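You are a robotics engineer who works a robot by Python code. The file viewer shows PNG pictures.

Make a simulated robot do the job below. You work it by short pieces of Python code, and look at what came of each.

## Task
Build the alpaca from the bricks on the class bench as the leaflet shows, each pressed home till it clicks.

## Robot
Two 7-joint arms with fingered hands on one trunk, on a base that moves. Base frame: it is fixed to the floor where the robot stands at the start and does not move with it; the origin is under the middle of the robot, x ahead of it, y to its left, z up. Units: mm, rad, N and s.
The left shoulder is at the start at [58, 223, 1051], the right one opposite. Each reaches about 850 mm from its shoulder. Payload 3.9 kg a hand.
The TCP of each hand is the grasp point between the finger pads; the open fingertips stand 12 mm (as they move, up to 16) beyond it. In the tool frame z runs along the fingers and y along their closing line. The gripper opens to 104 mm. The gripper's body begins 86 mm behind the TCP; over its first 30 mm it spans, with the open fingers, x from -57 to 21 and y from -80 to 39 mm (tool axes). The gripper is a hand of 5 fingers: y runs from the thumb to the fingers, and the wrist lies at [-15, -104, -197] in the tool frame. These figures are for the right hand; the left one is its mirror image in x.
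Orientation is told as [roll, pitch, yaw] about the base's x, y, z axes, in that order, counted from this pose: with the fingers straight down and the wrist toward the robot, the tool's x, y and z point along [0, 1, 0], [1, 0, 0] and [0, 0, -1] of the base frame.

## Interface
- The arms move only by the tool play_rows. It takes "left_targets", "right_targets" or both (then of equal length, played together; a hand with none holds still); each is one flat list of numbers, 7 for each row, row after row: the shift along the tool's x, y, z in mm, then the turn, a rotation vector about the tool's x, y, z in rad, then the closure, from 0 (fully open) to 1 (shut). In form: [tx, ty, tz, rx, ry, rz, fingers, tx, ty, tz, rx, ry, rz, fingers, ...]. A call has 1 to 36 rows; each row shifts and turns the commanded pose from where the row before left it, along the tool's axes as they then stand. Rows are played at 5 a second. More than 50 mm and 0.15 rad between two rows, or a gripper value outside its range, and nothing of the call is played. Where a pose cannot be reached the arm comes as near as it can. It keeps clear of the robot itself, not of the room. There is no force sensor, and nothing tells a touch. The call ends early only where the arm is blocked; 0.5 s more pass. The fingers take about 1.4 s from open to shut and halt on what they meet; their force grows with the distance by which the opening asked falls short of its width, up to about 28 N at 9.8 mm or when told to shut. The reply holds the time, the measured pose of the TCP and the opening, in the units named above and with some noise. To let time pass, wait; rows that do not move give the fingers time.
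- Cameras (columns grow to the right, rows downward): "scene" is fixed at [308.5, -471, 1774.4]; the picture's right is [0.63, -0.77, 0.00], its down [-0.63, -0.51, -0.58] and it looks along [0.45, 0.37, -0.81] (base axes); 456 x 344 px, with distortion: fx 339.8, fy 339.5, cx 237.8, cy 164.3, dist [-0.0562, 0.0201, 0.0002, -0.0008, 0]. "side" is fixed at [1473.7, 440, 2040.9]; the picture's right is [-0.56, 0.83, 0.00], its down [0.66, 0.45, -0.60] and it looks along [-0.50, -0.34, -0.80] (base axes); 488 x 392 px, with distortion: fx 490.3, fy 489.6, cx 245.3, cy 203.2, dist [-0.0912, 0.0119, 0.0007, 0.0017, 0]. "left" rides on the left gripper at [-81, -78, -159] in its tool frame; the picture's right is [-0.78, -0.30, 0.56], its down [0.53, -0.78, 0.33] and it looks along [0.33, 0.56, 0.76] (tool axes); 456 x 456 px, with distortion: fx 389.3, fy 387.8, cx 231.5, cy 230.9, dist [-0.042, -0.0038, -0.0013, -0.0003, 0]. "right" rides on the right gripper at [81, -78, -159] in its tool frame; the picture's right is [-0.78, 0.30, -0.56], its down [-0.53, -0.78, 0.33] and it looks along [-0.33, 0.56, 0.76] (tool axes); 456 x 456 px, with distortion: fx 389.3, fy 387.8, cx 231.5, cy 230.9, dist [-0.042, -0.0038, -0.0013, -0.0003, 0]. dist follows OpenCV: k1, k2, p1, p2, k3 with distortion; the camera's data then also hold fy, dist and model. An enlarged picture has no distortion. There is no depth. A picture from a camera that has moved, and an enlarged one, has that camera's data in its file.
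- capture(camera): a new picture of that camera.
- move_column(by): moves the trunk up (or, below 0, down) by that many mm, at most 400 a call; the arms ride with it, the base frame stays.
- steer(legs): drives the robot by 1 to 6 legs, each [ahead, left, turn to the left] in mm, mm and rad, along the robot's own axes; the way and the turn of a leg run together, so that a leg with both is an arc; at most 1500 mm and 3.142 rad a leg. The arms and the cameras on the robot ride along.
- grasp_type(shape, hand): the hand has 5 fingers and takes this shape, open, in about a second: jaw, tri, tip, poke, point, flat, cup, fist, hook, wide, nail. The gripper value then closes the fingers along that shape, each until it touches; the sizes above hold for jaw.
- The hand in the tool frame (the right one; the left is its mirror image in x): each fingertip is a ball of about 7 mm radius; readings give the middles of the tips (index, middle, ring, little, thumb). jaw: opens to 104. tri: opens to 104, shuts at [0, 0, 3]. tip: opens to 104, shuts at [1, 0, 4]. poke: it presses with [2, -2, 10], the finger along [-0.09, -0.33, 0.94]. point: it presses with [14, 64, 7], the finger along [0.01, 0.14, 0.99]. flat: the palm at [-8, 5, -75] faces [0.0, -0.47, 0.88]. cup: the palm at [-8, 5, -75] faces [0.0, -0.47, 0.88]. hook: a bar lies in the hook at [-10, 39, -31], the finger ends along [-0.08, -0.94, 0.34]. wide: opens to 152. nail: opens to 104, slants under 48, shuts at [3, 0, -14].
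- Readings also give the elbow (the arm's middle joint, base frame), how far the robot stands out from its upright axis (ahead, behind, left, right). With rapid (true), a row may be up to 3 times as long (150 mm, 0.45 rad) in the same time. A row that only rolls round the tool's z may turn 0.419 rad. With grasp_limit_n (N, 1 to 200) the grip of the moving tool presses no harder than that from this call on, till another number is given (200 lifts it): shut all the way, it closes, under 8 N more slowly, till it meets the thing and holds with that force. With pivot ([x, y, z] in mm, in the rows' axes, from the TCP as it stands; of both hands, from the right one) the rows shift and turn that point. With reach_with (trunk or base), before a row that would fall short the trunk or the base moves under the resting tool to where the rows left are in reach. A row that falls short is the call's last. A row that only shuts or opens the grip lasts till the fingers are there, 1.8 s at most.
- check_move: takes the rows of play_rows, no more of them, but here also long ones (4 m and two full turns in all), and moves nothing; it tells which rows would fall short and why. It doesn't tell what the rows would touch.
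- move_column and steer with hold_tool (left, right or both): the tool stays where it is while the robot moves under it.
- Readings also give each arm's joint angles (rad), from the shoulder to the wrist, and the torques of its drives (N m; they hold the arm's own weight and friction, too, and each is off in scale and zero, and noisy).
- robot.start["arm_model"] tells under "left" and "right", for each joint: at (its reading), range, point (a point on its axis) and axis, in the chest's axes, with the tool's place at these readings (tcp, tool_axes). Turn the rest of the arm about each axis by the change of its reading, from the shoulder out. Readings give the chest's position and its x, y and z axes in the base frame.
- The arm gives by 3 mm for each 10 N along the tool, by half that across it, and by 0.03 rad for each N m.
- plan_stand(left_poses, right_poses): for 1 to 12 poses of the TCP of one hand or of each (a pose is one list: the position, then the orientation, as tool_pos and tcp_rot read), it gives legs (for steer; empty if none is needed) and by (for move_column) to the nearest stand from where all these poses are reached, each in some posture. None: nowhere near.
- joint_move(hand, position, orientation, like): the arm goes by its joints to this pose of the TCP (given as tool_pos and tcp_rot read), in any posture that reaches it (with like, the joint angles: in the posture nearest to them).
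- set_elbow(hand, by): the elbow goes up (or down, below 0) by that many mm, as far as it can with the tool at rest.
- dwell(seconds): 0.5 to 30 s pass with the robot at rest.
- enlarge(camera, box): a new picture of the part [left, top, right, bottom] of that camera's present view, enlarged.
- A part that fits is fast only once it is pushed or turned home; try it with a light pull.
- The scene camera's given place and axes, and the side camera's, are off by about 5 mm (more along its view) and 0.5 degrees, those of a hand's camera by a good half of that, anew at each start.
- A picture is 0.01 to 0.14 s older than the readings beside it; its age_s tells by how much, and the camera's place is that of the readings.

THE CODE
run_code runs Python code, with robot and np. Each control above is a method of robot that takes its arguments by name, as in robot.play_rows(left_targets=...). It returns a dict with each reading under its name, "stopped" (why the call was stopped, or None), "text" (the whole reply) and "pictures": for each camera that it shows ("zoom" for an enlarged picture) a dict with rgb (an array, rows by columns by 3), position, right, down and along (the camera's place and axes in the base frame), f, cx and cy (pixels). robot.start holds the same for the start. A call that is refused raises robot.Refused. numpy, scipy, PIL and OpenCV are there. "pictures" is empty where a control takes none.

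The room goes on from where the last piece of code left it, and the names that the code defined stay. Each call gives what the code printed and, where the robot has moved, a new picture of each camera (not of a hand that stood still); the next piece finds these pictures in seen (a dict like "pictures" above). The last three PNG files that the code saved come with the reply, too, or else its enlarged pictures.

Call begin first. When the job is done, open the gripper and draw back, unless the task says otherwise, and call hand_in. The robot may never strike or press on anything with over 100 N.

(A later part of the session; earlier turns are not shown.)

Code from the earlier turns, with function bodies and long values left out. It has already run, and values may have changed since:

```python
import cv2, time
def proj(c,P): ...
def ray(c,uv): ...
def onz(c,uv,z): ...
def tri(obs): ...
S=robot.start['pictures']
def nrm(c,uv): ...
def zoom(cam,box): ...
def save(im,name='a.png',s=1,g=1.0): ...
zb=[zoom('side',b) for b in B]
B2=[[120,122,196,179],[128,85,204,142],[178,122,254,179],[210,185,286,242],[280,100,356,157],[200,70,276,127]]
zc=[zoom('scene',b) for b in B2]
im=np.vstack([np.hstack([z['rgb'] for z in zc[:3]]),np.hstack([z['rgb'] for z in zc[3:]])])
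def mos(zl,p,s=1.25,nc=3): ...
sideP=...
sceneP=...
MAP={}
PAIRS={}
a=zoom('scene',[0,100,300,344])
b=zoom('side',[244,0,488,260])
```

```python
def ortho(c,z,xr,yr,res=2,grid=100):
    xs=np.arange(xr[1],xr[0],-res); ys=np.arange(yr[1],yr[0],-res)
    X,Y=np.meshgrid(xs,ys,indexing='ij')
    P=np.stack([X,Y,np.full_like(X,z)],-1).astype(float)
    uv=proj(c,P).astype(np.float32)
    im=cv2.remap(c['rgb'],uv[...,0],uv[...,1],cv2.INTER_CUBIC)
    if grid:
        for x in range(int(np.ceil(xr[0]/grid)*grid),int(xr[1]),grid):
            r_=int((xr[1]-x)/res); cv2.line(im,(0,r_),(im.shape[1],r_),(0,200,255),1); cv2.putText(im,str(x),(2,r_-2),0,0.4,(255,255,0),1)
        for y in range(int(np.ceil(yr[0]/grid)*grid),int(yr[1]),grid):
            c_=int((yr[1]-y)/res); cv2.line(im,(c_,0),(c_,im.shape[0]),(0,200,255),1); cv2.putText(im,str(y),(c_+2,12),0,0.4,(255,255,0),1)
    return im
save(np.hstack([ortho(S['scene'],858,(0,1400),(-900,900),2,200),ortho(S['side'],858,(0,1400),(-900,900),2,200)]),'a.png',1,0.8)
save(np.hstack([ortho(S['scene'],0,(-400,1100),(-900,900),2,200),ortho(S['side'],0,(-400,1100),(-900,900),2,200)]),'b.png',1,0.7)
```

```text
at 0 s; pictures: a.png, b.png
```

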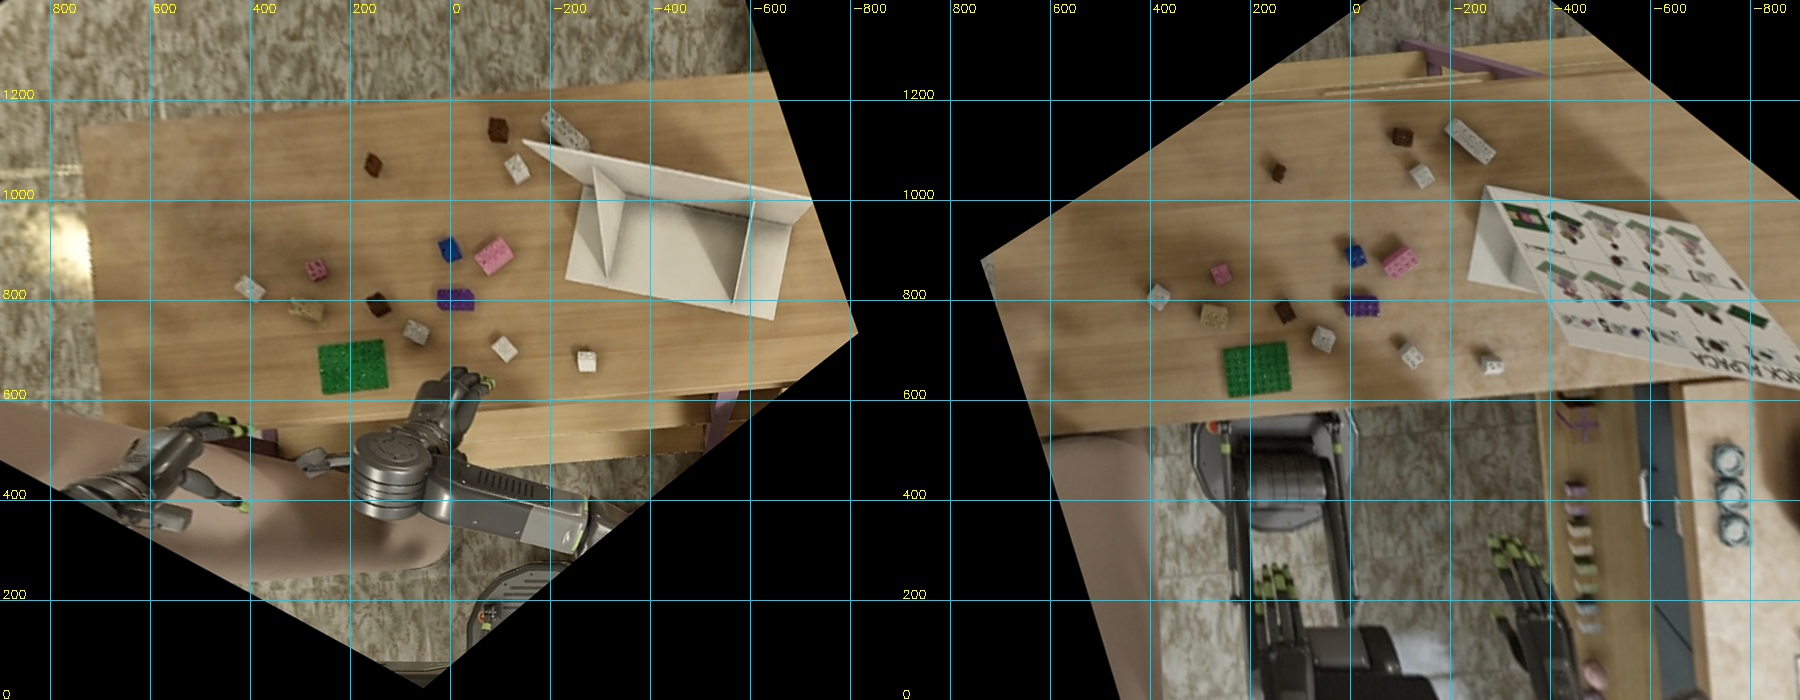

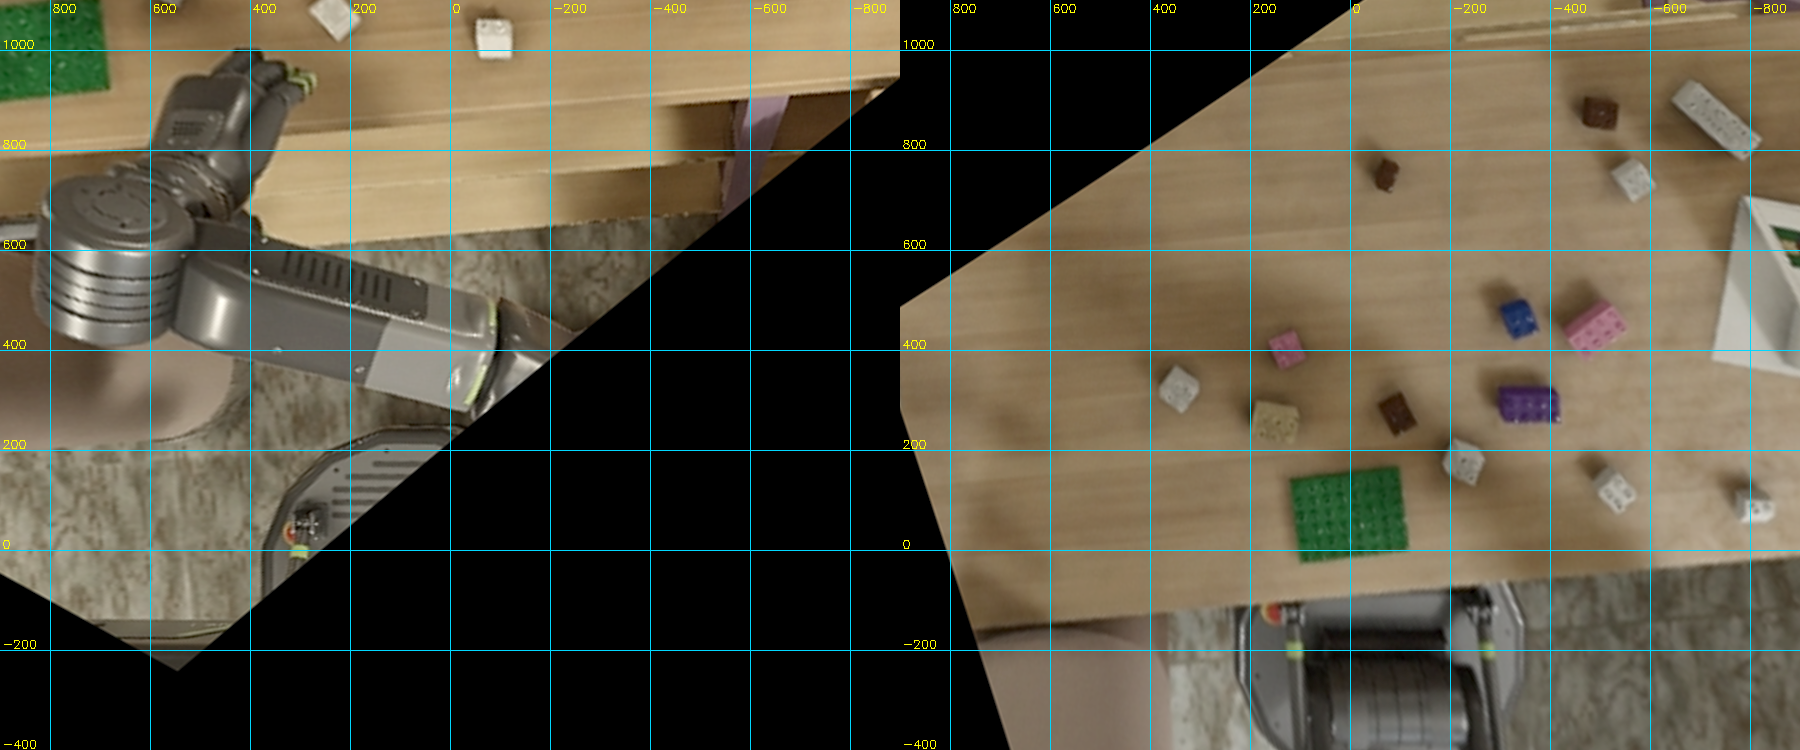

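```python
from scipy.spatial.transform import Rotation as Rot
from scipy.optimize import least_squares
AM=robot.start['arm_model']
R0=np.array([[0,1,0],[1,0,0],[0,0,-1.]]).T
def rpy2R(r): return Rot.from_euler('xyz',r).as_matrix()@R0
def R2rpy(R): return Rot.from_matrix(R@R0.T).as_euler('xyz')
def yawR(deg): return rpy2R([0,0,np.radians(deg)])
def chest_of(r): return np.array(r['chest position'],float),np.array(r['chest axes'],float).T
def fk(h,q,ch):
    m=AM[h];R=np.eye(3);t=np.zeros(3);pts=[]
    for i in range(7):
        p=np.array(m['point'][i]);a=np.array(m['axis'][i]);a=a/np.linalg.norm(a)
        pts.append(R@p+t)
        Ri=Rot.from_rotvec(a*(q[i]-m['at'][i])).as_matrix()
        t=R@(p-Ri@p)+t;R=R@Ri
    tcp=R@np.array(m['tcp'])+t;Rt=R@np.array(m['tool_axes']).T
    c,Rc=ch
    return Rc@tcp+c,Rc@Rt,np.array(pts)@Rc.T+c
st=robot.start
for h in ['left','right']:
    p,R,pts=fk(h,st[h+'_joint angles'],chest_of(st)); print(p,R2rpy(R)); print(pts); print((pts-p)@R)
    p,R,pts=fk(h,np.zeros(7),chest_of(st)); print('zero',p,R); print(pts)
L=[robot.dwell(seconds=0.5) for i in range(6)]
for k in ['right_tool_pos','right_tcp_rot','robot x, y, heading','chest position','right_joint angles','right_joint torques','right_opening']:
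    a=np.array([l[k] for l in L]); print(k,a.mean(0),np.round(a.std(0)*1000)/1, '(x1e-3)')
c=robot.capture(camera='right'); print(c['text']); print({k:v for k,v in c['pictures']['right'].items() if k!='rgb'})
```

```text
[ 428.34  193.69 1083.38] [-0. -0.  0.]
[[  57.54  153.4  1051.69]
 [  57.54  222.9  1051.67]
 [  69.2   286.59 1125.58]
 [ 113.2   425.72 1303.55]
 [ 187.55  360.74 1307.  ]
 [ 323.55  208.87 1280.48]
 [ 356.76  208.83 1236.5 ]]
[[ -39.91 -370.89   31.24]
 [  29.59 -370.82   31.18]
 [  93.2  -358.99  -42.78]
 [ 232.12 -314.62 -220.82]
 [ 167.07 -240.32 -224.11]
 [  15.09 -104.51 -197.26]
 [  15.06  -71.36 -153.23]]
zero [-119.02  207.86  219.16] [[ 0.    0.69 -0.73]
 [ 1.    0.    0.  ]
 [ 0.   -0.73 -0.69]]
[[  57.54  153.4  1051.69]
 [  57.54  222.9  1051.67]
 [  41.09  222.94  954.8 ]
 [  22.58  222.88  725.41]
 [ -13.34  222.91  633.36]
 [ -47.58  222.93  430.65]
 [ -56.75  222.91  376.31]]
[ 489.72 -145.45 1094.82] [-0.  0. -0.]
[[  57.52 -153.7  1051.65]
 [  57.52 -223.2  1051.66]
 [ 128.27 -285.59 1079.12]
 [ 302.26 -416.67 1153.73]
 [ 339.96 -340.15 1203.64]
 [ 385.53 -160.21 1292.13]
 [ 418.56 -160.27 1248.2 ]]
[[  -8.45 -432.15   43.73]
 [ -77.95 -432.12   43.76]
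 [-140.33 -361.38   16.25]
 [-271.36 -187.42  -58.49]
 [-194.85 -149.81 -108.5 ]
 [ -14.95 -104.44 -197.16]
 [ -14.96  -71.35 -153.28]]
zero [-118.79 -208.1   219.  ] [[-0.    0.69 -0.73]
 [ 1.    0.    0.  ]
 [ 0.   -0.73 -0.69]]
[[  57.52 -153.7  1051.65]
 [  57.53 -223.2  1051.64]
 [  41.18 -223.21  954.76]
 [  22.7  -223.15  725.24]
 [ -13.1  -223.12  633.12]
 [ -47.34 -223.12  430.37]
 [ -56.49 -223.09  376.17]]
right_tool_pos [ 490.53 -145.08 1092.35] [149. 177.  50.] (x1e-3)
right_tcp_rot [0. 0. 0.] [0. 0. 0.] (x1e-3)
robot x, y, heading [ 2.7 -2.2  0. ] [0. 0. 0.] (x1e-3)
chest position [  19.4    0.  1057.7] [0. 0. 0.] (x1e-3)
right_joint angles [ 2.11  0.69 -1.23  1.85 -1.73  1.78 -2.03] [1. 0. 0. 1. 1. 0. 0.] (x1e-3)
right_joint torques [12.2  -1.23  5.2  -2.23 -0.63 -0.39  0.07] [119. 278.  47.  37.  13.  12.   6.] (x1e-3)
right_opening 103.89999999999999 0.0 (x1e-3)
taken
{'position': array([ 413.1,  -65. , 1252. ]), 'right': array([ 0.3 , -0.78,  0.56]), 'down': array([-0.78, -0.53, -0.33]), 'along': array([ 0.55, -0.33, -0.76]), 'f': 389.3, 'cx': 231.5, 'cy': 230.9, 'fy': 387.8, 'dist': array([-0.04, -0.  , -0.  , -0.  ,  0.  ]), 'model': 'radial', 'age_s': 0.103}
at 3 s; pictures: scene, side
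```

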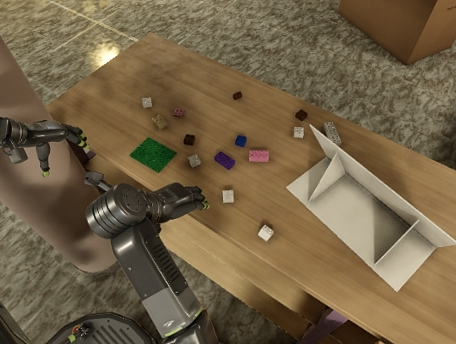

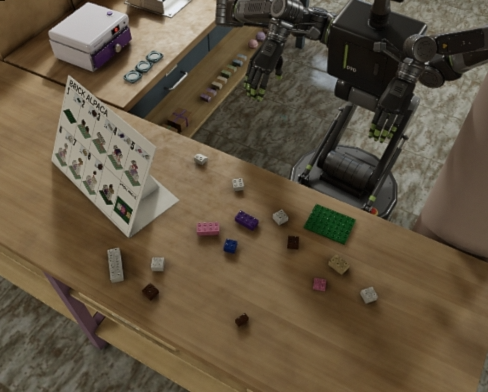

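```python
print('leg',onz(b,(367/2,160/2),0), 'shelf',onz(b,(45/2,420/2),200),onz(b,(290/2,110/2),200))
def chest_at(x,y,hd,dz=0):
    c,Rc=chest_of(st); Rz=Rot.from_euler('z',np.radians(hd)).as_matrix()
    return Rz@(c+[0,0,dz])+[x,y,0],Rz@Rc
def ik(h,p,R,ch,q0,elbow=None,w=1.0):
    lo,hi=np.array(AM[h]['range']).T
    def f(q):
        pp,RR,pts=fk(h,q,ch)
        e=[pp-p,200*Rot.from_matrix(RR@R.T).as_rotvec(),0.3*w*(q-q0)]
        if elbow is not None: e.append([0.02*(pts[3][2]-elbow)])
        return np.concatenate(e)
    s=least_squares(f,np.clip(q0,lo+.06,hi-.06),bounds=(lo+.05,hi-.05))
    pp,RR,pts=fk(h,s.x,ch)
    return s.x,np.linalg.norm(s.fun[:6]),pts
def segd(P,a,b):
    t=np.clip(((P-a)@(b-a))/((b-a)@(b-a)),0,1); return np.linalg.norm(P-(a+t[:,None]*(b-a)),axis=1)
u,v=np.meshgrid(np.linspace(0,1,25),np.linspace(0,1,15))
LTL,LTR,LBL=np.array([891,-242,1117.]),np.array([800,-656,1113.]),np.array([1027,-272,858.])
LEAF=(LTL+u[...,None]*(LTR-LTL)+v[...,None]*(LBL-LTL)).reshape(-1,3)
LEAF=np.vstack([LEAF,[[843,-235,860]],np.linspace([835,-310,860],[905,-325,1060],10)])
th=np.linspace(0,2*np.pi,40); PIL_=np.array([[379+160*np.sign(np.cos(t))*abs(np.cos(t))**.7,548+155*np.sign(np.sin(t))*abs(np.sin(t))**.7,z] for t in th for z in range(0,1800,40)])
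def clear(h,q,ch):
    p,R,pts=fk(h,q,ch); sx=1 if h=='right' else -1
    caps=[(pts[1],pts[3],65),(pts[3],pts[5],55),(pts[5],p+R@[-15*sx,-10,-90],55),(p+R@[-15*sx,0,-60],p+R@[-15*sx,0,-50],60),(p+R@[81*sx,-78,-159],p+R@[60*sx,-90,-190],35)]
    return [round(min(segd(O,a,b_).min()-r for a,b_,r in caps)) for O in (LEAF,PIL_)]
qR=np.array(st['right_joint angles'])
def test(stand,items,dz=0):
    ch=chest_at(*stand,dz)
    for nm,p,yw in items:
        for el in (1000,1200):
            q,e,pts=ik('right',np.array(p,float),yawR(yw),ch,qR,el+dz)
            print(nm,yw,'err %.1f'%e,q,'elb',pts[3].round(),clear('right',q,ch))
far=[('long',(1122,-234,868),-41.6),('bB',(1130,-100,868),-5),('wD',(1054,-138,868),33.5),('wD',(1054,-138,868),-56.5),('ear',(1059,145,868),-19),('drop',(900,120,868),6)]
test((280,20,50),far,60)
```

```text
leg [-1113.76  -861.56     0.  ] shelf [ 131.67 -824.07  200.  ] [-921.59 -965.87  200.  ]
long -41.6 err 0.0 [ 1.76  1.57 -1.75  1.11 -2.12  1.19 -1.84] elb [ 751. -276. 1108.] [-32, 414]
long -41.6 err 0.0 [ 1.38  1.57 -1.38  1.11 -2.12  1.19 -1.84] elb [ 751. -276. 1109.] [-32, 414]
bB -5 err 0.0 [ 0.57  1.41 -0.34  1.22 -2.17  1.09 -2.37] elb [ 761. -255. 1064.] [13, 414]
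bB -5 err 0.1 [ 2.42  1.46 -2.52  1.22 -1.92  0.88 -2.24] elb [ 767. -252. 1129.] [-1, 414]
wD 33.5 err 25.1 [ 1.04  1.84 -1.25  1.55 -1.57  0.56 -2.95] elb [ 702. -323. 1162.] [-26, 414]
wD 33.5 err 25.1 [ 1.01  1.85 -1.23  1.55 -1.57  0.55 -2.95] elb [ 702. -322. 1164.] [-26, 414]
wD -56.5 err 0.0 [ 0.46  1.42 -0.26  1.45 -2.36  1.71 -1.41] elb [ 757. -261. 1064.] [35, 414]
wD -56.5 err 0.1 [ 2.47  1.48 -2.52  1.45 -2.11  1.53 -1.28] elb [ 763. -258. 1126.] [20, 414]
ear -19 err 0.0 [ 1.45  0.98 -1.25  1.28 -2.39  1.53 -1.66] elb [ 812. -102. 1061.] [106, 414]
ear -19 err 0.0 [ 2.17  0.83 -2.52  1.28 -1.8   1.1  -1.41] elb [ 806.  -66. 1193.] [145, 414]
drop 6 err 0.0 [ 1.15  1.3  -1.06  2.06 -2.37  1.54 -1.65] elb [ 786. -209. 1062.] [58, 352]
drop 6 err 0.0 [ 2.4   1.2  -2.52  2.06 -2.21  1.23 -1.38] elb [ 791. -187. 1178.] [64, 352]
at 3 s; pictures: none, as the robot has not moved
```

```python
def ik_sw(h,p,R,ch,sw,q0=None):
    # sw: swivel angle, 0 = elbow sideways out, + = up
    sx=1 if h=='right' else -1
    _,_,pts=fk(h,np.zeros(7),ch); sh=pts[1]; wr=p+R@[-15*sx,-104.5,-197.2]
    d=wr-sh; L=np.linalg.norm(d); d/=L
    out=np.cross(d,[0,0,1.])*sx; out/=np.linalg.norm(out); up=np.cross(out,d)*sx
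    n=np.cos(np.radians(sw))*out+np.sin(np.radians(sw))*up; m=np.cross(d,n)
    lo,hi=np.array(AM[h]['range']).T
    def f(q):
        pp,RR,pts=fk(h,q,ch); e=pts[3]-sh
        return np.concatenate([pp-p,200*Rot.from_matrix(RR@R.T).as_rotvec(),[30*np.arctan2(e@m,e@n)]])
    best=None
    seeds=[q0] if q0 is not None else [np.array([1.2,1.0,sx*-1.2,1.5,sx*-2,1.3,sx*-1.8]),np.array([1.2,1.0,-1.2,1.5,-2,1.3,-1.8]),np.array(st['left_joint angles']),np.array([1.2,1.0,-1.2,1.5,1.2,-1.3,1.3]),np.array([1.2,1.0,1.2,1.5,-1.2,-1.3,-1.3])]
    res=[]
    for s0 in seeds:
        s=least_squares(f,np.clip(s0,lo+.06,hi-.06),bounds=(lo+.05,hi-.05),max_nfev=40)
        res.append((np.linalg.norm(s.fun),s.x))
    return res
qLz=np.array([1.2,1.0,0,1.5,0,0,0.])
print(fk('left',qLz+[0,0,.5,0,0,0,0],chest_of(st))[2][5],fk('right',qLz+[0,0,.5,0,0,0,0],chest_of(st))[2][5])
ch=chest_at(270,-130,-35,60)
for e,q in ik_sw('left',np.array([1122,-234,868.]),yawR(-41.6),ch,20): print(round(e,1),q,fk('left',q,ch)[2][3],clear('left',q,ch))
ch=chest_at(100,-100,-10,60)
for e,q in ik_sw('left',np.array([665,189,900.]),yawR(6.5),ch,20): print(round(e,1),q,fk('left',q,ch)[2][3],clear('left',q,ch))
```

```text
[ 261.77  616.29 1256.87] [ 261.87 -616.57 1257.07]
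4.0 [1.71 0.29 2.44 0.14 1.11 0.88 2.47] [ 759.8   -69.86 1087.64] [28, 310]
34.1 [ 1.77  0.66 -1.91  0.8  -1.52  0.66 -2.95] [ 773.12   18.34 1114.58] [-4, 310]
42.0 [-1.1   2.52  0.58  0.91  2.45 -0.4  -0.21] [ 766.65   17.8  1176.46] [8, 310]
2.6 [ 1.67  0.39 -1.65  0.13  1.96 -0.89 -0.49] [ 759.79  -69.86 1087.64] [27, 310]
2.6 [ 1.67  0.39 -1.67  0.13  1.97 -0.89 -0.49] [ 759.79  -69.86 1087.64] [27, 310]
70.8 [ 0.85 -0.07  0.51  2.    2.81  1.92  2.74] [410.29  58.21 869.08] [407, 192]
0.8 [ 2.49  1.22 -2.52  2.   -2.08  0.96 -1.91] [ 348.1   390.78 1184.18] [419, -44]
0.0 [-0.62  1.94  0.58  2.    1.07 -0.94  1.24] [ 348.6   388.82 1190.36] [420, -48]
0.8 [ 2.49  1.22 -2.52  2.    1.06 -0.96  1.23] [ 348.08  390.79 1184.16] [419, -44]
0.8 [ 2.49  1.22 -2.52  2.    1.06 -0.96  1.23] [ 348.08  390.79 1184.16] [419, -44]
at 3 s; pictures: none, as the robot has not moved
```

```python
def plane(c,p,q):
    o,d1=ray(c,p);_,d2=ray(c,q);n=np.cross(d1,d2);return o,n/np.linalg.norm(n)
def line2(c1,p1,q1,c2,p2,q2):
    o,n=plane(c2,p2,q2)
    out=[]
    for p in (p1,q1):
        o1,d=ray(c1,p); out.append(o1+d*((o-o1)@n)/(d@n))
    return out
save(S['right']['rgb'],'a.png',2,0.7)
a2=zoom('scene',[130,210,370,344]); save(a2['rgb'],'b.png',2,0.7)
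print(line2(a,(250,209),(425,334),S['right'],(0,272),(240,365)))
```

```text
Traceback (most recent call last):
  File "code12", line 12, in <module>
    print(line2(a,(250,209),(425,334),S['right'],(0,272),(240,365)))
          ~~~~~^^^^^^^^^^^^^^^^^^^^^^^^^^^^^^^^^^^^^^^^^^^^^^^^^^^^
  File "code12", line 8, in line2
    o1,d=ray(c1,p); out.append(o1+d*((o-o1)@n)/(d@n))
         ~~~^^^^^^
  File "code2", line 13, in ray
    x=(u-c['cx'])/c['f']; y=(v-c['cy'])/c.get('fy',c['f'])
         ~^^^^^^
IndexError: only integers, slices (`:`), ellipsis (`...`), numpy.newaxis (`None`) and integer or boolean arrays are valid indices
at 3 s; pictures: a.png, b.png
```

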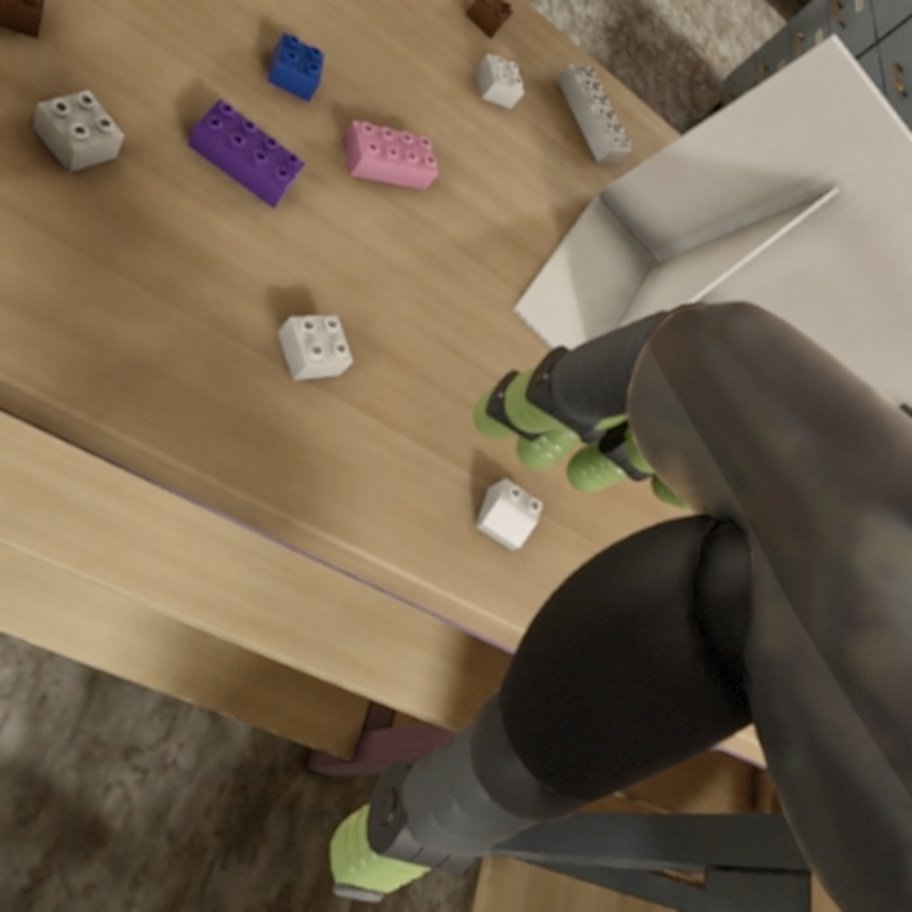

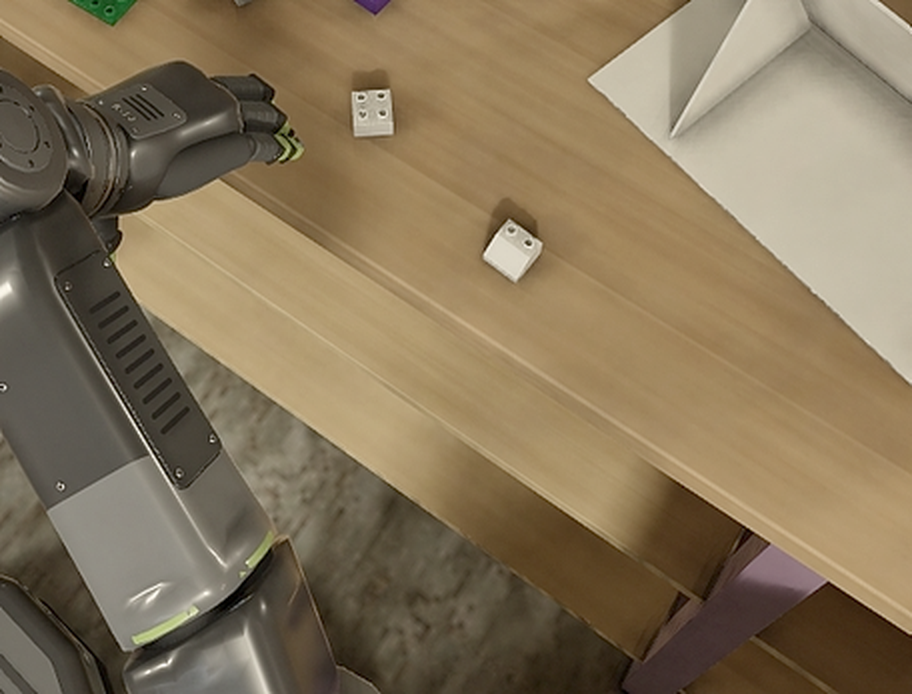

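```python
print('upper',line2(a2,(75,111),(350,300),S['right'],(0,272),(230,365)))
print('lower',line2(a2,(75,155),(315,328),S['right'],(0,316),(175,380)))
print('top',line2(a2,(100,74),(440,308),S['right'],(0,188),(260,314)))
```

```text
upper [array([487.91, -96.64, 979.83]), array([-27775.87,   5038.77, 106097.31])]
lower [array([548.94, 112.53, 364.78]), array([ 674.63, -530.56,    3.62])]
top [array([586.19, -25.22, 862.17]), array([ 557.25, -586.36, 1047.02])]
at 3 s; pictures: none, as the robot has not moved
```

```python
LAST={'r':robot.dwell(seconds=0.5)}
GRIP={'left':0.0,'right':0.0}
def upd(r):
    if 'right_tool_pos' in r: LAST['r']=r
    if r.get('stopped'): print('STOPPED:',r['stopped'])
    return r
def pose(h,r=None):
    r=r or LAST['r']; return np.array(r[h+'_tool_pos'],float),rpy2R(r[h+'_tcp_rot'])
def play(h,rows,**kw):
    rows=np.asarray(rows,float).reshape(-1,7)
    for i in range(0,len(rows),36):
        r=upd(robot.play_rows(**{h+'_targets':[float(x) for x in rows[i:i+36].ravel()]},**kw))
        GRIP[h]=float(rows[min(i+35,len(rows)-1),6])
        if r.get('stopped'): break
    return r
def rows_to(h,p,R,step=30,rstep=0.1,g=None,frm=None):
    p0,R0_=frm or pose(h); p=np.asarray(p,float); R=R0_ if R is None else R
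    rv=Rot.from_matrix(R0_.T@R).as_rotvec()
    n=int(max(1,np.ceil(np.linalg.norm(p-p0)/step),np.ceil(np.linalg.norm(rv)/rstep)))
    rows=[];Rc=R0_
    for i in range(n):
        rows.append(list(Rc.T@(p-p0)/n)+list(rv/n)+[GRIP[h] if g is None else g]); Rc=Rc@Rot.from_rotvec(rv/n).as_matrix()
    return rows
def move(h,p,R=None,step=30,rstep=0.1,g=None,**kw): return play(h,rows_to(h,p,R,step,rstep,g),**kw)
def grip(h,g,**kw): return play(h,[[0,0,0,0,0,0,g]],**kw)
def show(h,r=None):
    r=r or LAST['r']; ch=chest_of(r)
    print(h,'pos',r[h+'_tool_pos'],'rot',np.degrees(r[h+'_tcp_rot']),'open',r[h+'_opening'],'elbow',r[h+'_elbow'],'q',np.array(r[h+'_joint angles']),'clear',clear(h,r[h+'_joint angles'],ch),'t',r['time_s'])
ims=[]
for shp in ['tri','tip','nail']:
    upd(robot.grasp_type(shape=shp,hand='right')); GRIP['right']=0
    for g in [0.4,0.55,0.7]:
        r=grip('right',g); print(shp,g,r['right_opening'],r['right_fingertips'])
    c=zoom('right',[140,210,320,390]); ims.append(c['rgb'])
    uv=proj(S['side'],pose('right')[0]+[0,0,15]); ims.append(zoom('side',[uv[0]-40,uv[1]-32,uv[0]+41,uv[1]+33])['rgb'])
    uv=proj(S['scene'],pose('right')[0]+[0,0,15]); 
print(r['text'])
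def tile(ims,nc=3):
    h=max(i.shape[0] for i in ims);w=max(i.shape[1] for i in ims);nr=(len(ims)+nc-1)//nc
    o=np.zeros((h*nr,w*nc,3),np.uint8)
    for k,i in enumerate(ims): o[(k//nc)*h:(k//nc)*h+i.shape[0],(k%nc)*w:(k%nc)*w+i.shape[1]]=i
    return o
save(tile(ims[0::2]+ims[1::2]),'a.png',1.2,0.8)
```

```text
tri 0.4 62.7 [[8.8, 37.9, 4.1], [-9.1, 37.7, 4.4], [-24.3, -6.9, -55.0], [-36.9, -7.9, -61.0], [-0.3, -38.4, 3.4]]
tri 0.55 46.4 [[9.3, 29.8, 4.1], [-9.0, 30.1, 4.2], [-24.3, -6.9, -55.0], [-36.0, -7.9, -62.1], [0.8, -31.8, 2.6]]
tri 0.7 29.1 [[8.0, 23.3, 4.2], [-7.5, 23.0, 5.3], [-24.3, -6.9, -55.0], [-36.0, -7.9, -62.1], [0.3, -23.2, 2.5]]
tip 0.4 64.6 [[-0.3, 38.4, 5.5], [-9.2, -4.2, -46.7], [-24.3, -6.9, -55.0], [-35.2, -8.0, -61.3], [0.0, -38.6, 2.1]]
tip 0.55 45.9 [[0.2, 29.6, 3.4], [-9.2, -4.2, -46.7], [-24.3, -6.9, -55.0], [-35.2, -8.0, -61.3], [0.6, -32.0, 3.0]]
tip 0.7 29.6 [[1.3, 17.4, 2.3], [-9.1, -4.4, -47.2], [-25.2, -7.7, -55.7], [-37.3, -7.4, -63.9], [-0.5, -19.3, 1.7]]
nail 0.4 64.7 [[-0.2, 35.1, -3.3], [-8.1, -4.5, -47.2], [-24.7, -7.0, -55.0], [-35.2, -7.9, -62.2], [1.3, -37.3, 0.2]]
nail 0.55 48.2 [[1.2, 31.0, -13.7], [-8.1, -4.5, -47.2], [-24.7, -7.0, -55.0], [-35.2, -7.9, -62.2], [0.6, -31.4, -14.5]]
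nail 0.7 31.9 [[2.0, 23.1, -13.8], [-8.1, -4.5, -47.2], [-25.6, -7.2, -55.8], [-35.2, -7.9, -62.2], [2.2, -23.7, -14.7]]
time_s: 18.4
left_tool_pos: [429.7, 193.3, 1082.1]
left_tcp_rot: [0.0, 0.002, -0.001]
left_opening: 103.8
left_shape: jaw
left_fingertips: [[-6.5, 58.5, 2.7], [11.0, 58.9, 4.1], [28.3, 60.5, 0.9], [43.4, 57.2, -18.8], [-0.2, -59.8, 2.5]]
left_joint angles: [0.009, 2.438, 0.682, 2.089, 1.953, -1.045, 1.025]
left_joint torques: [7.89, 4.58, 4.33, -5.12, -0.55, 0.5, 0.03]
left_elbow: [113.6, 426.7, 1300.2]
right_tool_pos: [490.5, -144.8, 1093.7]
right_tcp_rot: [0.001, 0.002, 0.001]
right_opening: 31.9
right_shape: nail
right_fingertips: [[2.0, 23.1, -13.8], [-8.1, -4.5, -47.2], [-25.6, -7.2, -55.8], [-35.2, -7.9, -62.2], [2.2, -23.7, -14.7]]
right_joint angles: [2.11, 0.689, -1.229, 1.85, -1.73, 1.785, -2.033]
right_joint torques: [12.07, -1.32, 5.15, -2.23, -0.6, -0.37, 0.07]
right_elbow: [300.1, -415.8, 1151.3]
right joints allow a turn about the tool's z of: [1.92, -0.873]
trunk travel left (down, up): [-175.0, 216.0]
robot x, y, heading: [2.7, -2.2, 0.004]
stands out: [555.0, 424.0, 503.0, 489.0]
chest position: [19.4, -0.0, 1057.7]
chest axes: [[0.9858, 0.0, -0.1678], [0.0, 1.0, -0.0001], [0.1678, 0.0001, 0.9858]]
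at 18 s; pictures: scene, right, side, a.png
```

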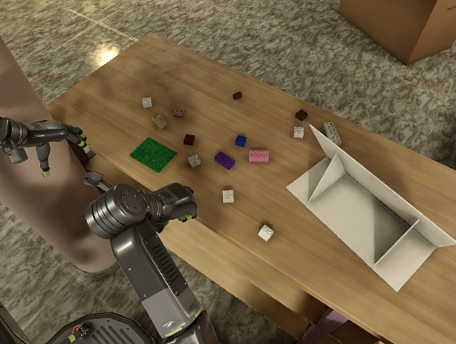

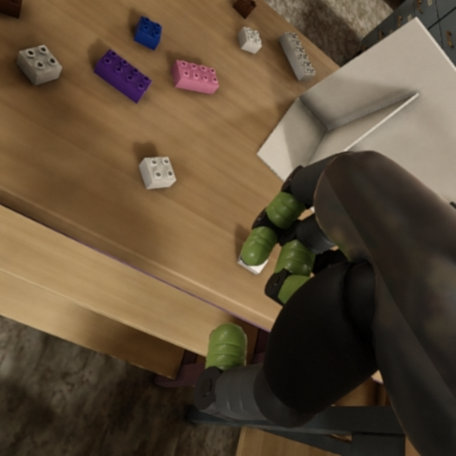

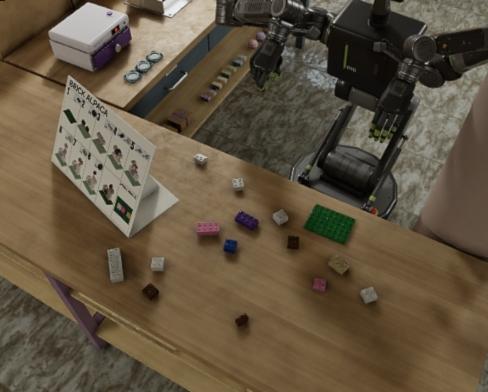

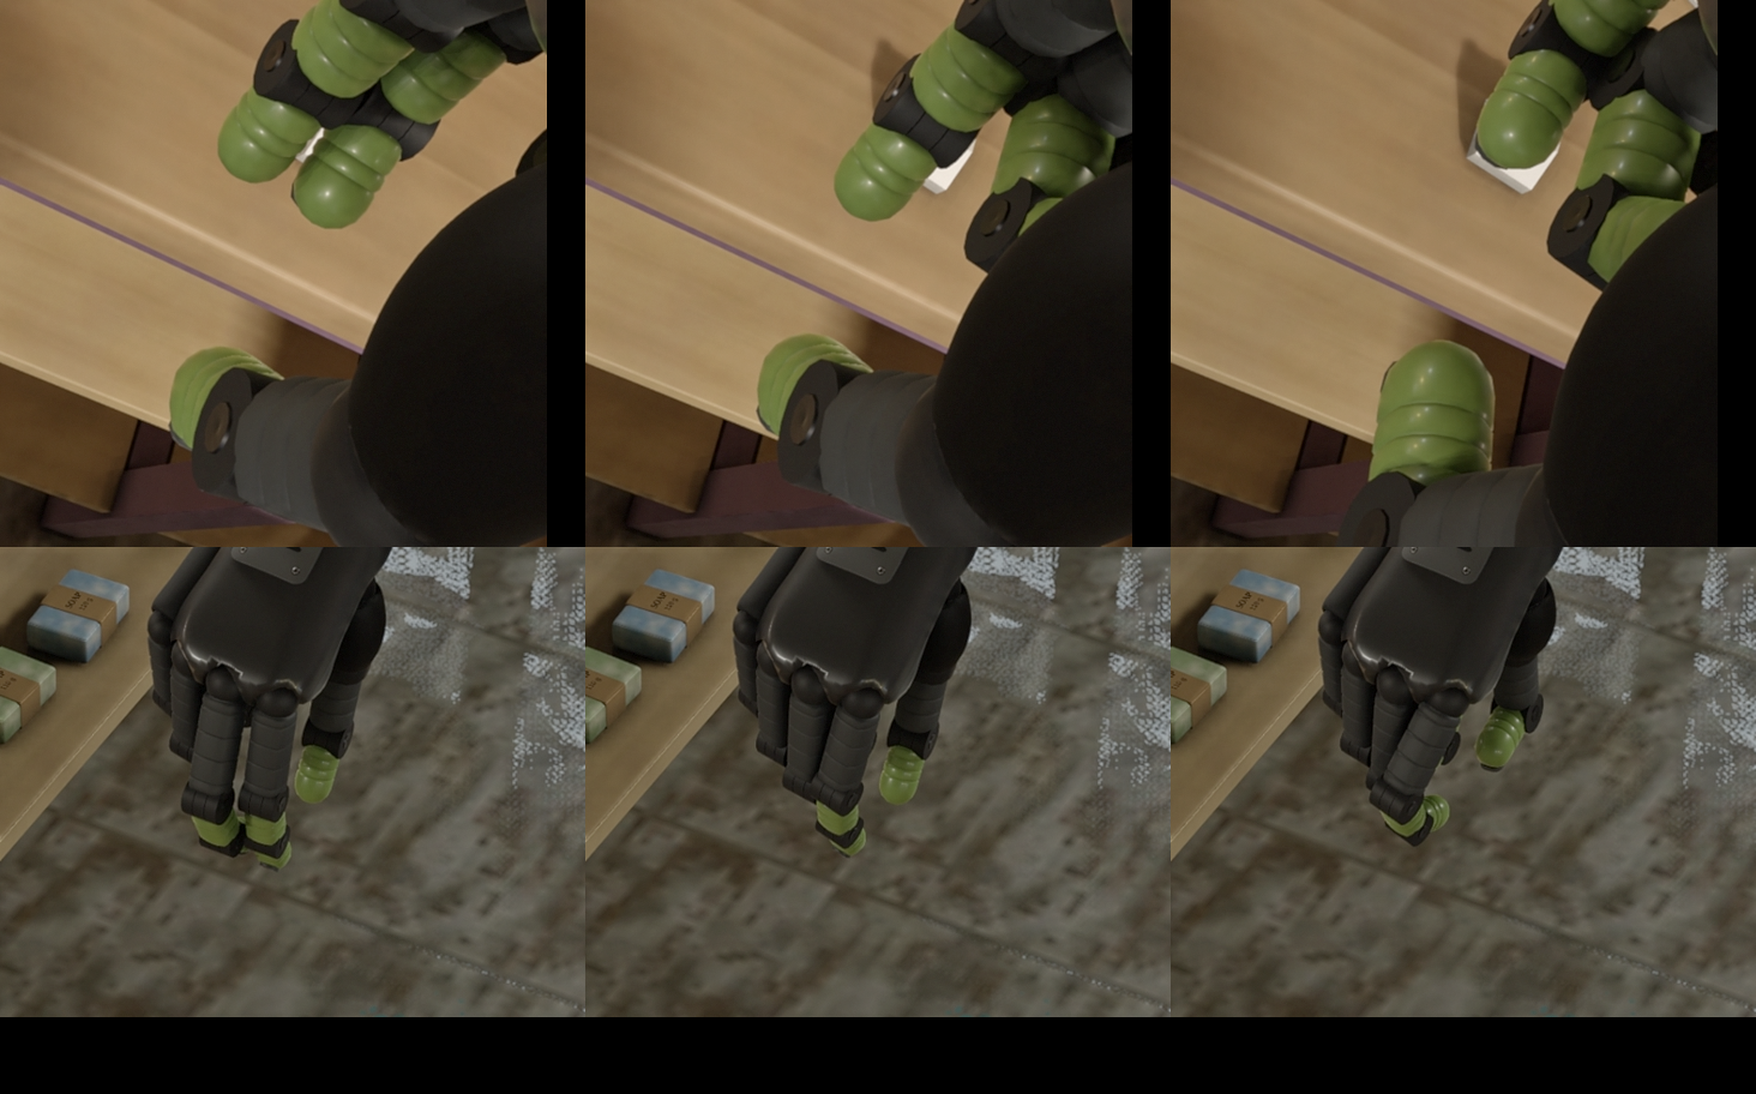

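```python
grip('right',0.0); upd(robot.grasp_type(shape='tri',hand='right')); upd(robot.grasp_type(shape='tri',hand='left'))
def base(): return np.array(LAST['r']['robot x, y, heading'],float)
def drive(x,y,hd=None,**kw):
    b_=base(); c,s=np.cos(b_[2]),np.sin(b_[2]); dx,dy=x-b_[0],y-b_[1]
    legs=[]
    if np.hypot(dx,dy)>3: legs.append([float(c*dx+s*dy),float(-s*dx+c*dy),0.])
    if hd is not None and abs(np.radians(hd)-b_[2])>0.01: legs.append([0.,0.,float(np.radians(hd)-b_[2])])
    r=upd(robot.steer(legs=legs,**kw)); print('base',base()[:2],np.degrees(base()[2])); return r
drive(0,-130)
r=drive(0,-130,-50)
show('left');show('right'); print(r['text'])
```

```text
base [  -1.2 -124.9] -0.0
base [  -2.7 -130.8] -48.81600414514614
left pos [427.0, -326.2, 1081.5] rot [  0.06   0.   -48.76] open 102.2 elbow [393.6, 64.9, 1301.4] q [ 0.01  2.44  0.68  2.09  1.95 -1.05  1.02] clear [369, 266] t 26.2
right pos [211.2, -595.2, 1094.3] rot [  0.11   0.11 -48.87] open 102.4 elbow [-118.0, -630.1, 1152.0] q [ 2.11  0.69 -1.23  1.85 -1.73  1.78 -2.03] clear [545, 773] t 26.2
time_s: 26.2
left_tool_pos: [427.0, -326.2, 1081.5]
left_tcp_rot: [0.001, 0.0, -0.851]
left_opening: 102.2
left_shape: tri
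left_fingertips: [[-8.1, 58.6, 2.7], [9.0, 58.3, 4.5], [25.0, -7.2, -55.7], [36.0, -9.5, -62.3], [0.9, -59.6, 1.8]]
left_joint angles: [0.009, 2.438, 0.684, 2.089, 1.953, -1.047, 1.023]
left_joint torques: [8.12, 4.15, 4.29, -5.0, -0.58, 0.52, 0.04]
left_elbow: [393.6, 64.9, 1301.4]
right_tool_pos: [211.2, -595.2, 1094.3]
right_tcp_rot: [0.002, 0.002, -0.853]
right_opening: 102.4
right_shape: tri
right_fingertips: [[7.5, 57.8, 2.7], [-8.4, 57.8, 3.7], [-25.6, -7.2, -55.8], [-35.2, -7.9, -62.2], [-0.1, -59.3, 1.7]]
right_joint angles: [2.11, 0.689, -1.227, 1.852, -1.73, 1.785, -2.033]
right_joint torques: [12.0, -1.79, 5.04, -2.37, -0.61, -0.36, 0.05]
right_elbow: [-118.0, -630.1, 1152.0]
trunk travel left (down, up): [-175.0, 216.0]
robot x, y, heading: [-2.7, -130.8, -0.852]
stands out: [566.0, 424.0, 502.0, 490.0]
chest position: [10.1, -145.7, 1056.0]
chest axes: [[0.6494, -0.7417, -0.1678], [0.7524, 0.6588, 0.0001], [0.1104, -0.1263, 0.9858]]
at 26 s; pictures: scene, right, left, side
```

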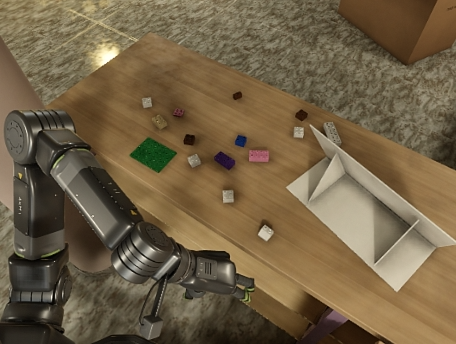

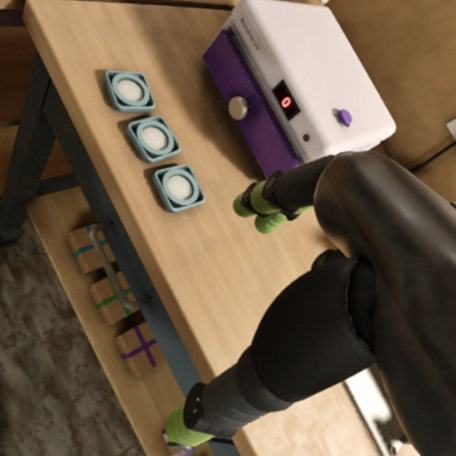

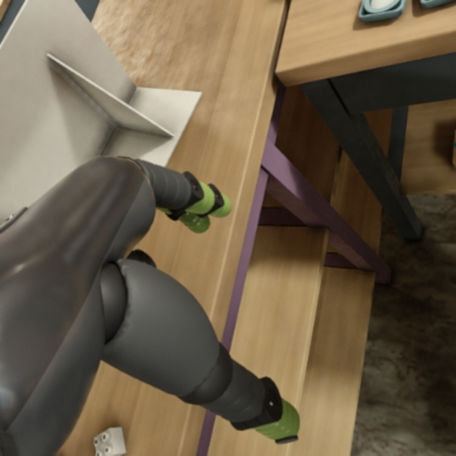

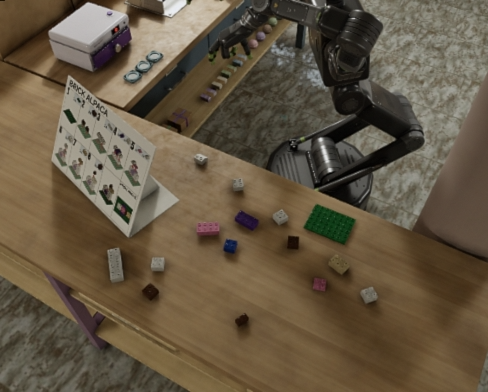

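```python
print('foot',onz(seen['left'],(387,283),0))
print('lower',line2(seen['left'],(375,283),(352,450),a2,(75,155),(315,328)))
print('upper',line2(seen['left'],(327,235),(298,440),a2,(75,111),(350,300)))
ch=chest_of(LAST['r'])
seed=np.array([1.7,0.9,-1.65,1.5,1.96,-0.9,0.0])
for sw in (20,45,60):
    e,q=ik_sw('left',np.array([620,-60,1090.]),yawR(-25),ch,sw,seed)[0]; print(sw,e,q,fk('left',q,ch)[2][3])
e,qT=ik_sw('left',np.array([620,-60,1090.]),yawR(-25),ch,30,seed)[0]
q0=np.array(LAST['r']['left_joint angles'])
for t in np.linspace(0,1,6):
    q=q0+(qT-q0)*t; p,R,pts=fk('left',q,ch); print(p,pts[3],clear('left',q,ch))
ch2=chest_at(295,-120,-49,0)
for nm,p,yw in far+[('drop2',(880,140,868),0),('drop3',(950,250,868),0)]:
    e,q=ik_sw('left',np.array(p,float),yawR(yw),ch2,30,seed)[0]; print(nm,yw,round(e,1),q,fk('left',q,ch2)[2][3],clear('left',q,ch2))
```

```text
foot [ 661.05 -542.82    0.  ]
lower [array([ 623.92, -494.65,  237.91]), array([600.13, -84.37, 191.91])]
upper [array([ 632.36, -513.21,  564.72]), array([ 621.71, -125.73,  483.72])]
20 1.2921211044506853e-13 [ 0.73  2.33 -0.37  1.87  2.   -1.07  0.45] [ 317.66  208.55 1246.96]
45 5.344221908148529 [ 0.62  2.52 -0.46  1.87  2.22 -0.89  0.32] [ 288.24  177.18 1291.88]
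60 13.169272544914415 [ 0.62  2.52 -0.46  1.87  2.22 -0.89  0.31] [ 288.86  176.43 1292.3 ]
[ 424.89 -326.02 1082.14] [ 391.91   63.57 1302.34] [369, 266]
[ 476.57 -290.21 1088.18] [ 373.04   87.93 1305.78] [328, 241]
[ 523.86 -244.28 1094.8 ] [ 353.88  113.17 1305.17] [294, 215]
[ 564.61 -189.26 1099.2 ] [ 334.63  138.79 1300.36] [267, 192]
[ 597.06 -126.97 1098.5 ] [ 315.53  164.3  1291.27] [256, 166]
[ 620.  -60. 1090.] [ 296.84  189.13 1277.88] [270, 143]
long -41.6 0.0 [ 2.22  0.99 -2.45  1.02  2.06 -0.69 -0.03] [ 817.5    26.04 1126.7 ] [30, 354]
bB -5 6.0 [ 2.45  1.25 -2.52  1.27  1.37 -0.92  0.86] [ 796.35  111.59 1113.78] [91, 334]
wD 33.5 2.7 [ 2.43  1.08 -2.52  1.51  1.25 -1.41  1.82] [ 805.09   65.54 1143.08] [20, 350]
wD -56.5 10.8 [ 2.57  1.4  -2.52  1.38  1.89 -0.86 -0.29] [ 780.71  149.86 1090.77] [91, 311]
ear -19 0.0 [ 0.89  2.02 -1.18  1.39  2.11 -0.61 -0.18] [ 678.46  240.01 1151.75] [311, 190]
drop 6 0.0 [ 1.08  2.4  -1.34  2.19  1.17 -0.72  1.16] [ 563.39  271.77 1194.05] [258, 96]
drop2 0 0.0 [ 1.14  2.49 -1.43  2.19  1.28 -0.61  0.91] [ 529.89  276.9  1194.3 ] [292, 76]
drop3 0 0.0 [ 1.17  2.37 -1.51  1.7   1.8  -0.55  0.23] [ 561.88  282.54 1170.51] [384, 86]
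at 26 s; pictures: none, as the robot has not moved
```

```python
pT=np.array([740,-20,1050.]);RT=yawR(-20)
for s_ in ([1.5,1.3,-1.65,1.5,1.96,-0.9,0.0],[2.2,1.3,-2.3,1.5,1.96,-0.9,0.0]):
  for sw in (0,10,20):
    e,q=ik_sw('left',pT,RT,ch,sw,np.array(s_))[0]; print(sw,round(e,1),q,fk('left',q,ch)[2][3],clear('left',q,ch))
print(robot.check_move(left_targets=[float(x) for x in np.ravel(rows_to('left',pT,RT))])['text'])
```

```text
0 0.0 [ 0.65  1.92 -0.22  1.5   1.65 -1.25  0.35] [ 414.12  200.57 1155.15] [218, 128]
10 0.0 [ 0.57  2.03 -0.29  1.5   1.78 -1.13  0.33] [ 400.67  195.79 1186.8 ] [218, 134]
20 0.0 [ 0.5   2.14 -0.36  1.5   1.93 -1.01  0.29] [ 388.42  185.14 1217.49] [218, 145]
0 0.0 [ 0.65  1.92 -0.22  1.5   1.65 -1.25  0.35] [ 414.12  200.57 1155.15] [218, 128]
10 0.0 [ 0.57  2.03 -0.29  1.5   1.78 -1.13  0.33] [ 400.67  195.79 1186.8 ] [218, 134]
20 0.0 [ 0.5   2.14 -0.36  1.5   1.93 -1.01  0.29] [ 388.42  185.14 1217.49] [218, 145]
every row is in reach
left fingertips at the last pose, as now bent (base frame): [[791.0, -46.0, 1048.0], [797.0, -30.0, 1047.0], [741.0, 7.0, 1106.0], [743.0, 18.0, 1113.0], [683.0, 2.0, 1049.0]]
at 26 s; pictures: scene, side
```

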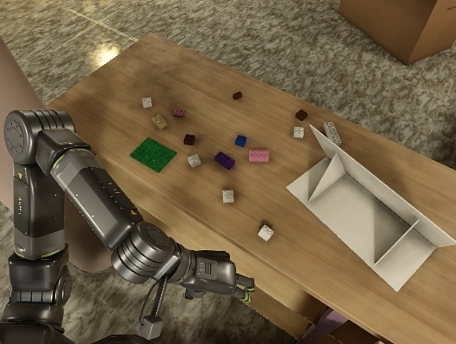

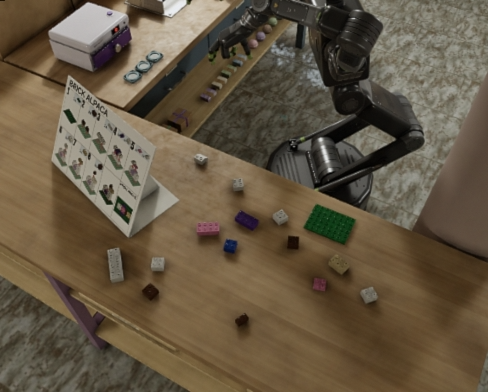

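```python
r=move('left',[660,30,1030],yawR(-15),step=35); show('left')
r=drive(285,-120); show('left'); show('right')
for nm,p,yw in far:
    rows=rows_to('left',np.array(p)+[0,0,100],yawR(yw),step=50,rstep=0.15)
    rows+=rows_to('left',p,yawR(yw),step=50,frm=(np.array(p)+[0,0,100.],yawR(yw)))
    print(nm,yw,robot.check_move(left_targets=[float(x) for x in np.ravel(rows)])['text'].split('\n')[:-1])
```

```text
left pos [656.6, 29.2, 1030.9] rot [  0.11   0.   -14.95] open 102.2 elbow [440.3, 189.4, 978.7] q [-0.04  1.29  1.18  1.86  1.1  -1.98  0.37] clear [309, 139] t 30.0
base [ 292.9 -118.8] -48.64411680660689
left pos [947.7, 42.9, 1031.1] rot [  0.11   0.11 -14.84] open 102.2 elbow [732.5, 201.3, 979.7] q [-0.04  1.29  1.18  1.87  1.1  -1.99  0.37] clear [206, 253] t 32.7
right pos [505.0, -581.2, 1095.1] rot [  0.     0.17 -48.64] open 102.4 elbow [177.2, -622.2, 1150.7] q [ 2.11  0.69 -1.23  1.85 -1.73  1.78 -2.04] clear [254, 656] t 32.7
long -41.6 ['every row is in reach']
bB -5 ['every row is in reach']
wD 33.5 ['every row is in reach']
wD -56.5 ['every row is in reach']
ear -19 ['every row is in reach']
drop 6 ['every row is in reach']
at 33 s; pictures: scene, right, left, side
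```

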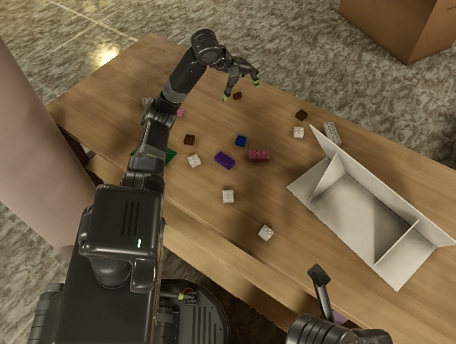

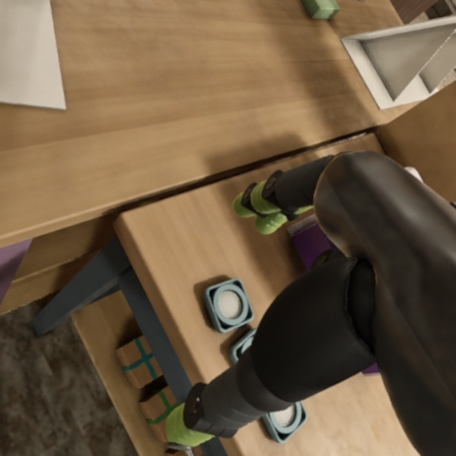

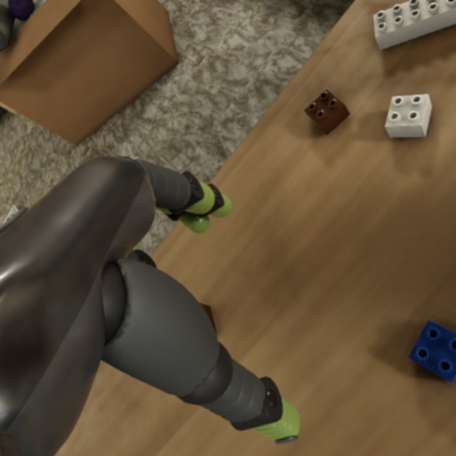

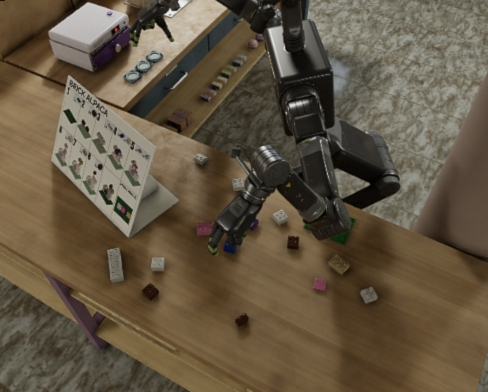

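```python
r=upd(robot.move_column(by=90)); print(r['chest position'],r['chest axes'],r['trunk travel left (down, up)']); show('left')
r=upd(robot.set_elbow(hand='left',by=120)); show('left')
r=move('left',[1010,0,1010],yawR(-10),step=25); show('left'); print(r['chest position'])
```

```text
[283.4, -109.3, 1146.8] [[0.6599, -0.7488, -0.0622], [0.7501, 0.6613, -0.0016], [0.0423, -0.0456, 0.9981]] [-265.0, 126.0]
left pos [948.3, 41.7, 1120.7] rot [  0.17   0.29 -14.9 ] open 102.2 elbow [734.6, 197.2, 1066.3] q [ 0.24  1.27  0.81  1.81  0.99 -2.01  0.35] clear [246, 254] t 34.4
left pos [948.0, 42.5, 1120.9] rot [  0.17   0.17 -14.9 ] open 102.2 elbow [692.8, 255.0, 1128.8] q [-0.98  1.37  1.72  1.82  1.26 -1.71  0.5 ] clear [248, 187] t 36.6
left pos [1009.9, 2.7, 1010.5] rot [ 0.    0.06 -9.68] open 102.2 elbow [708.7, 240.6, 1124.4] q [-0.96  1.42  1.32  1.74  1.13 -1.36  0.68] clear [152, 207] t 38.4
[284.1, -109.0, 1144.2]
at 38 s; pictures: scene, right, left, side
```

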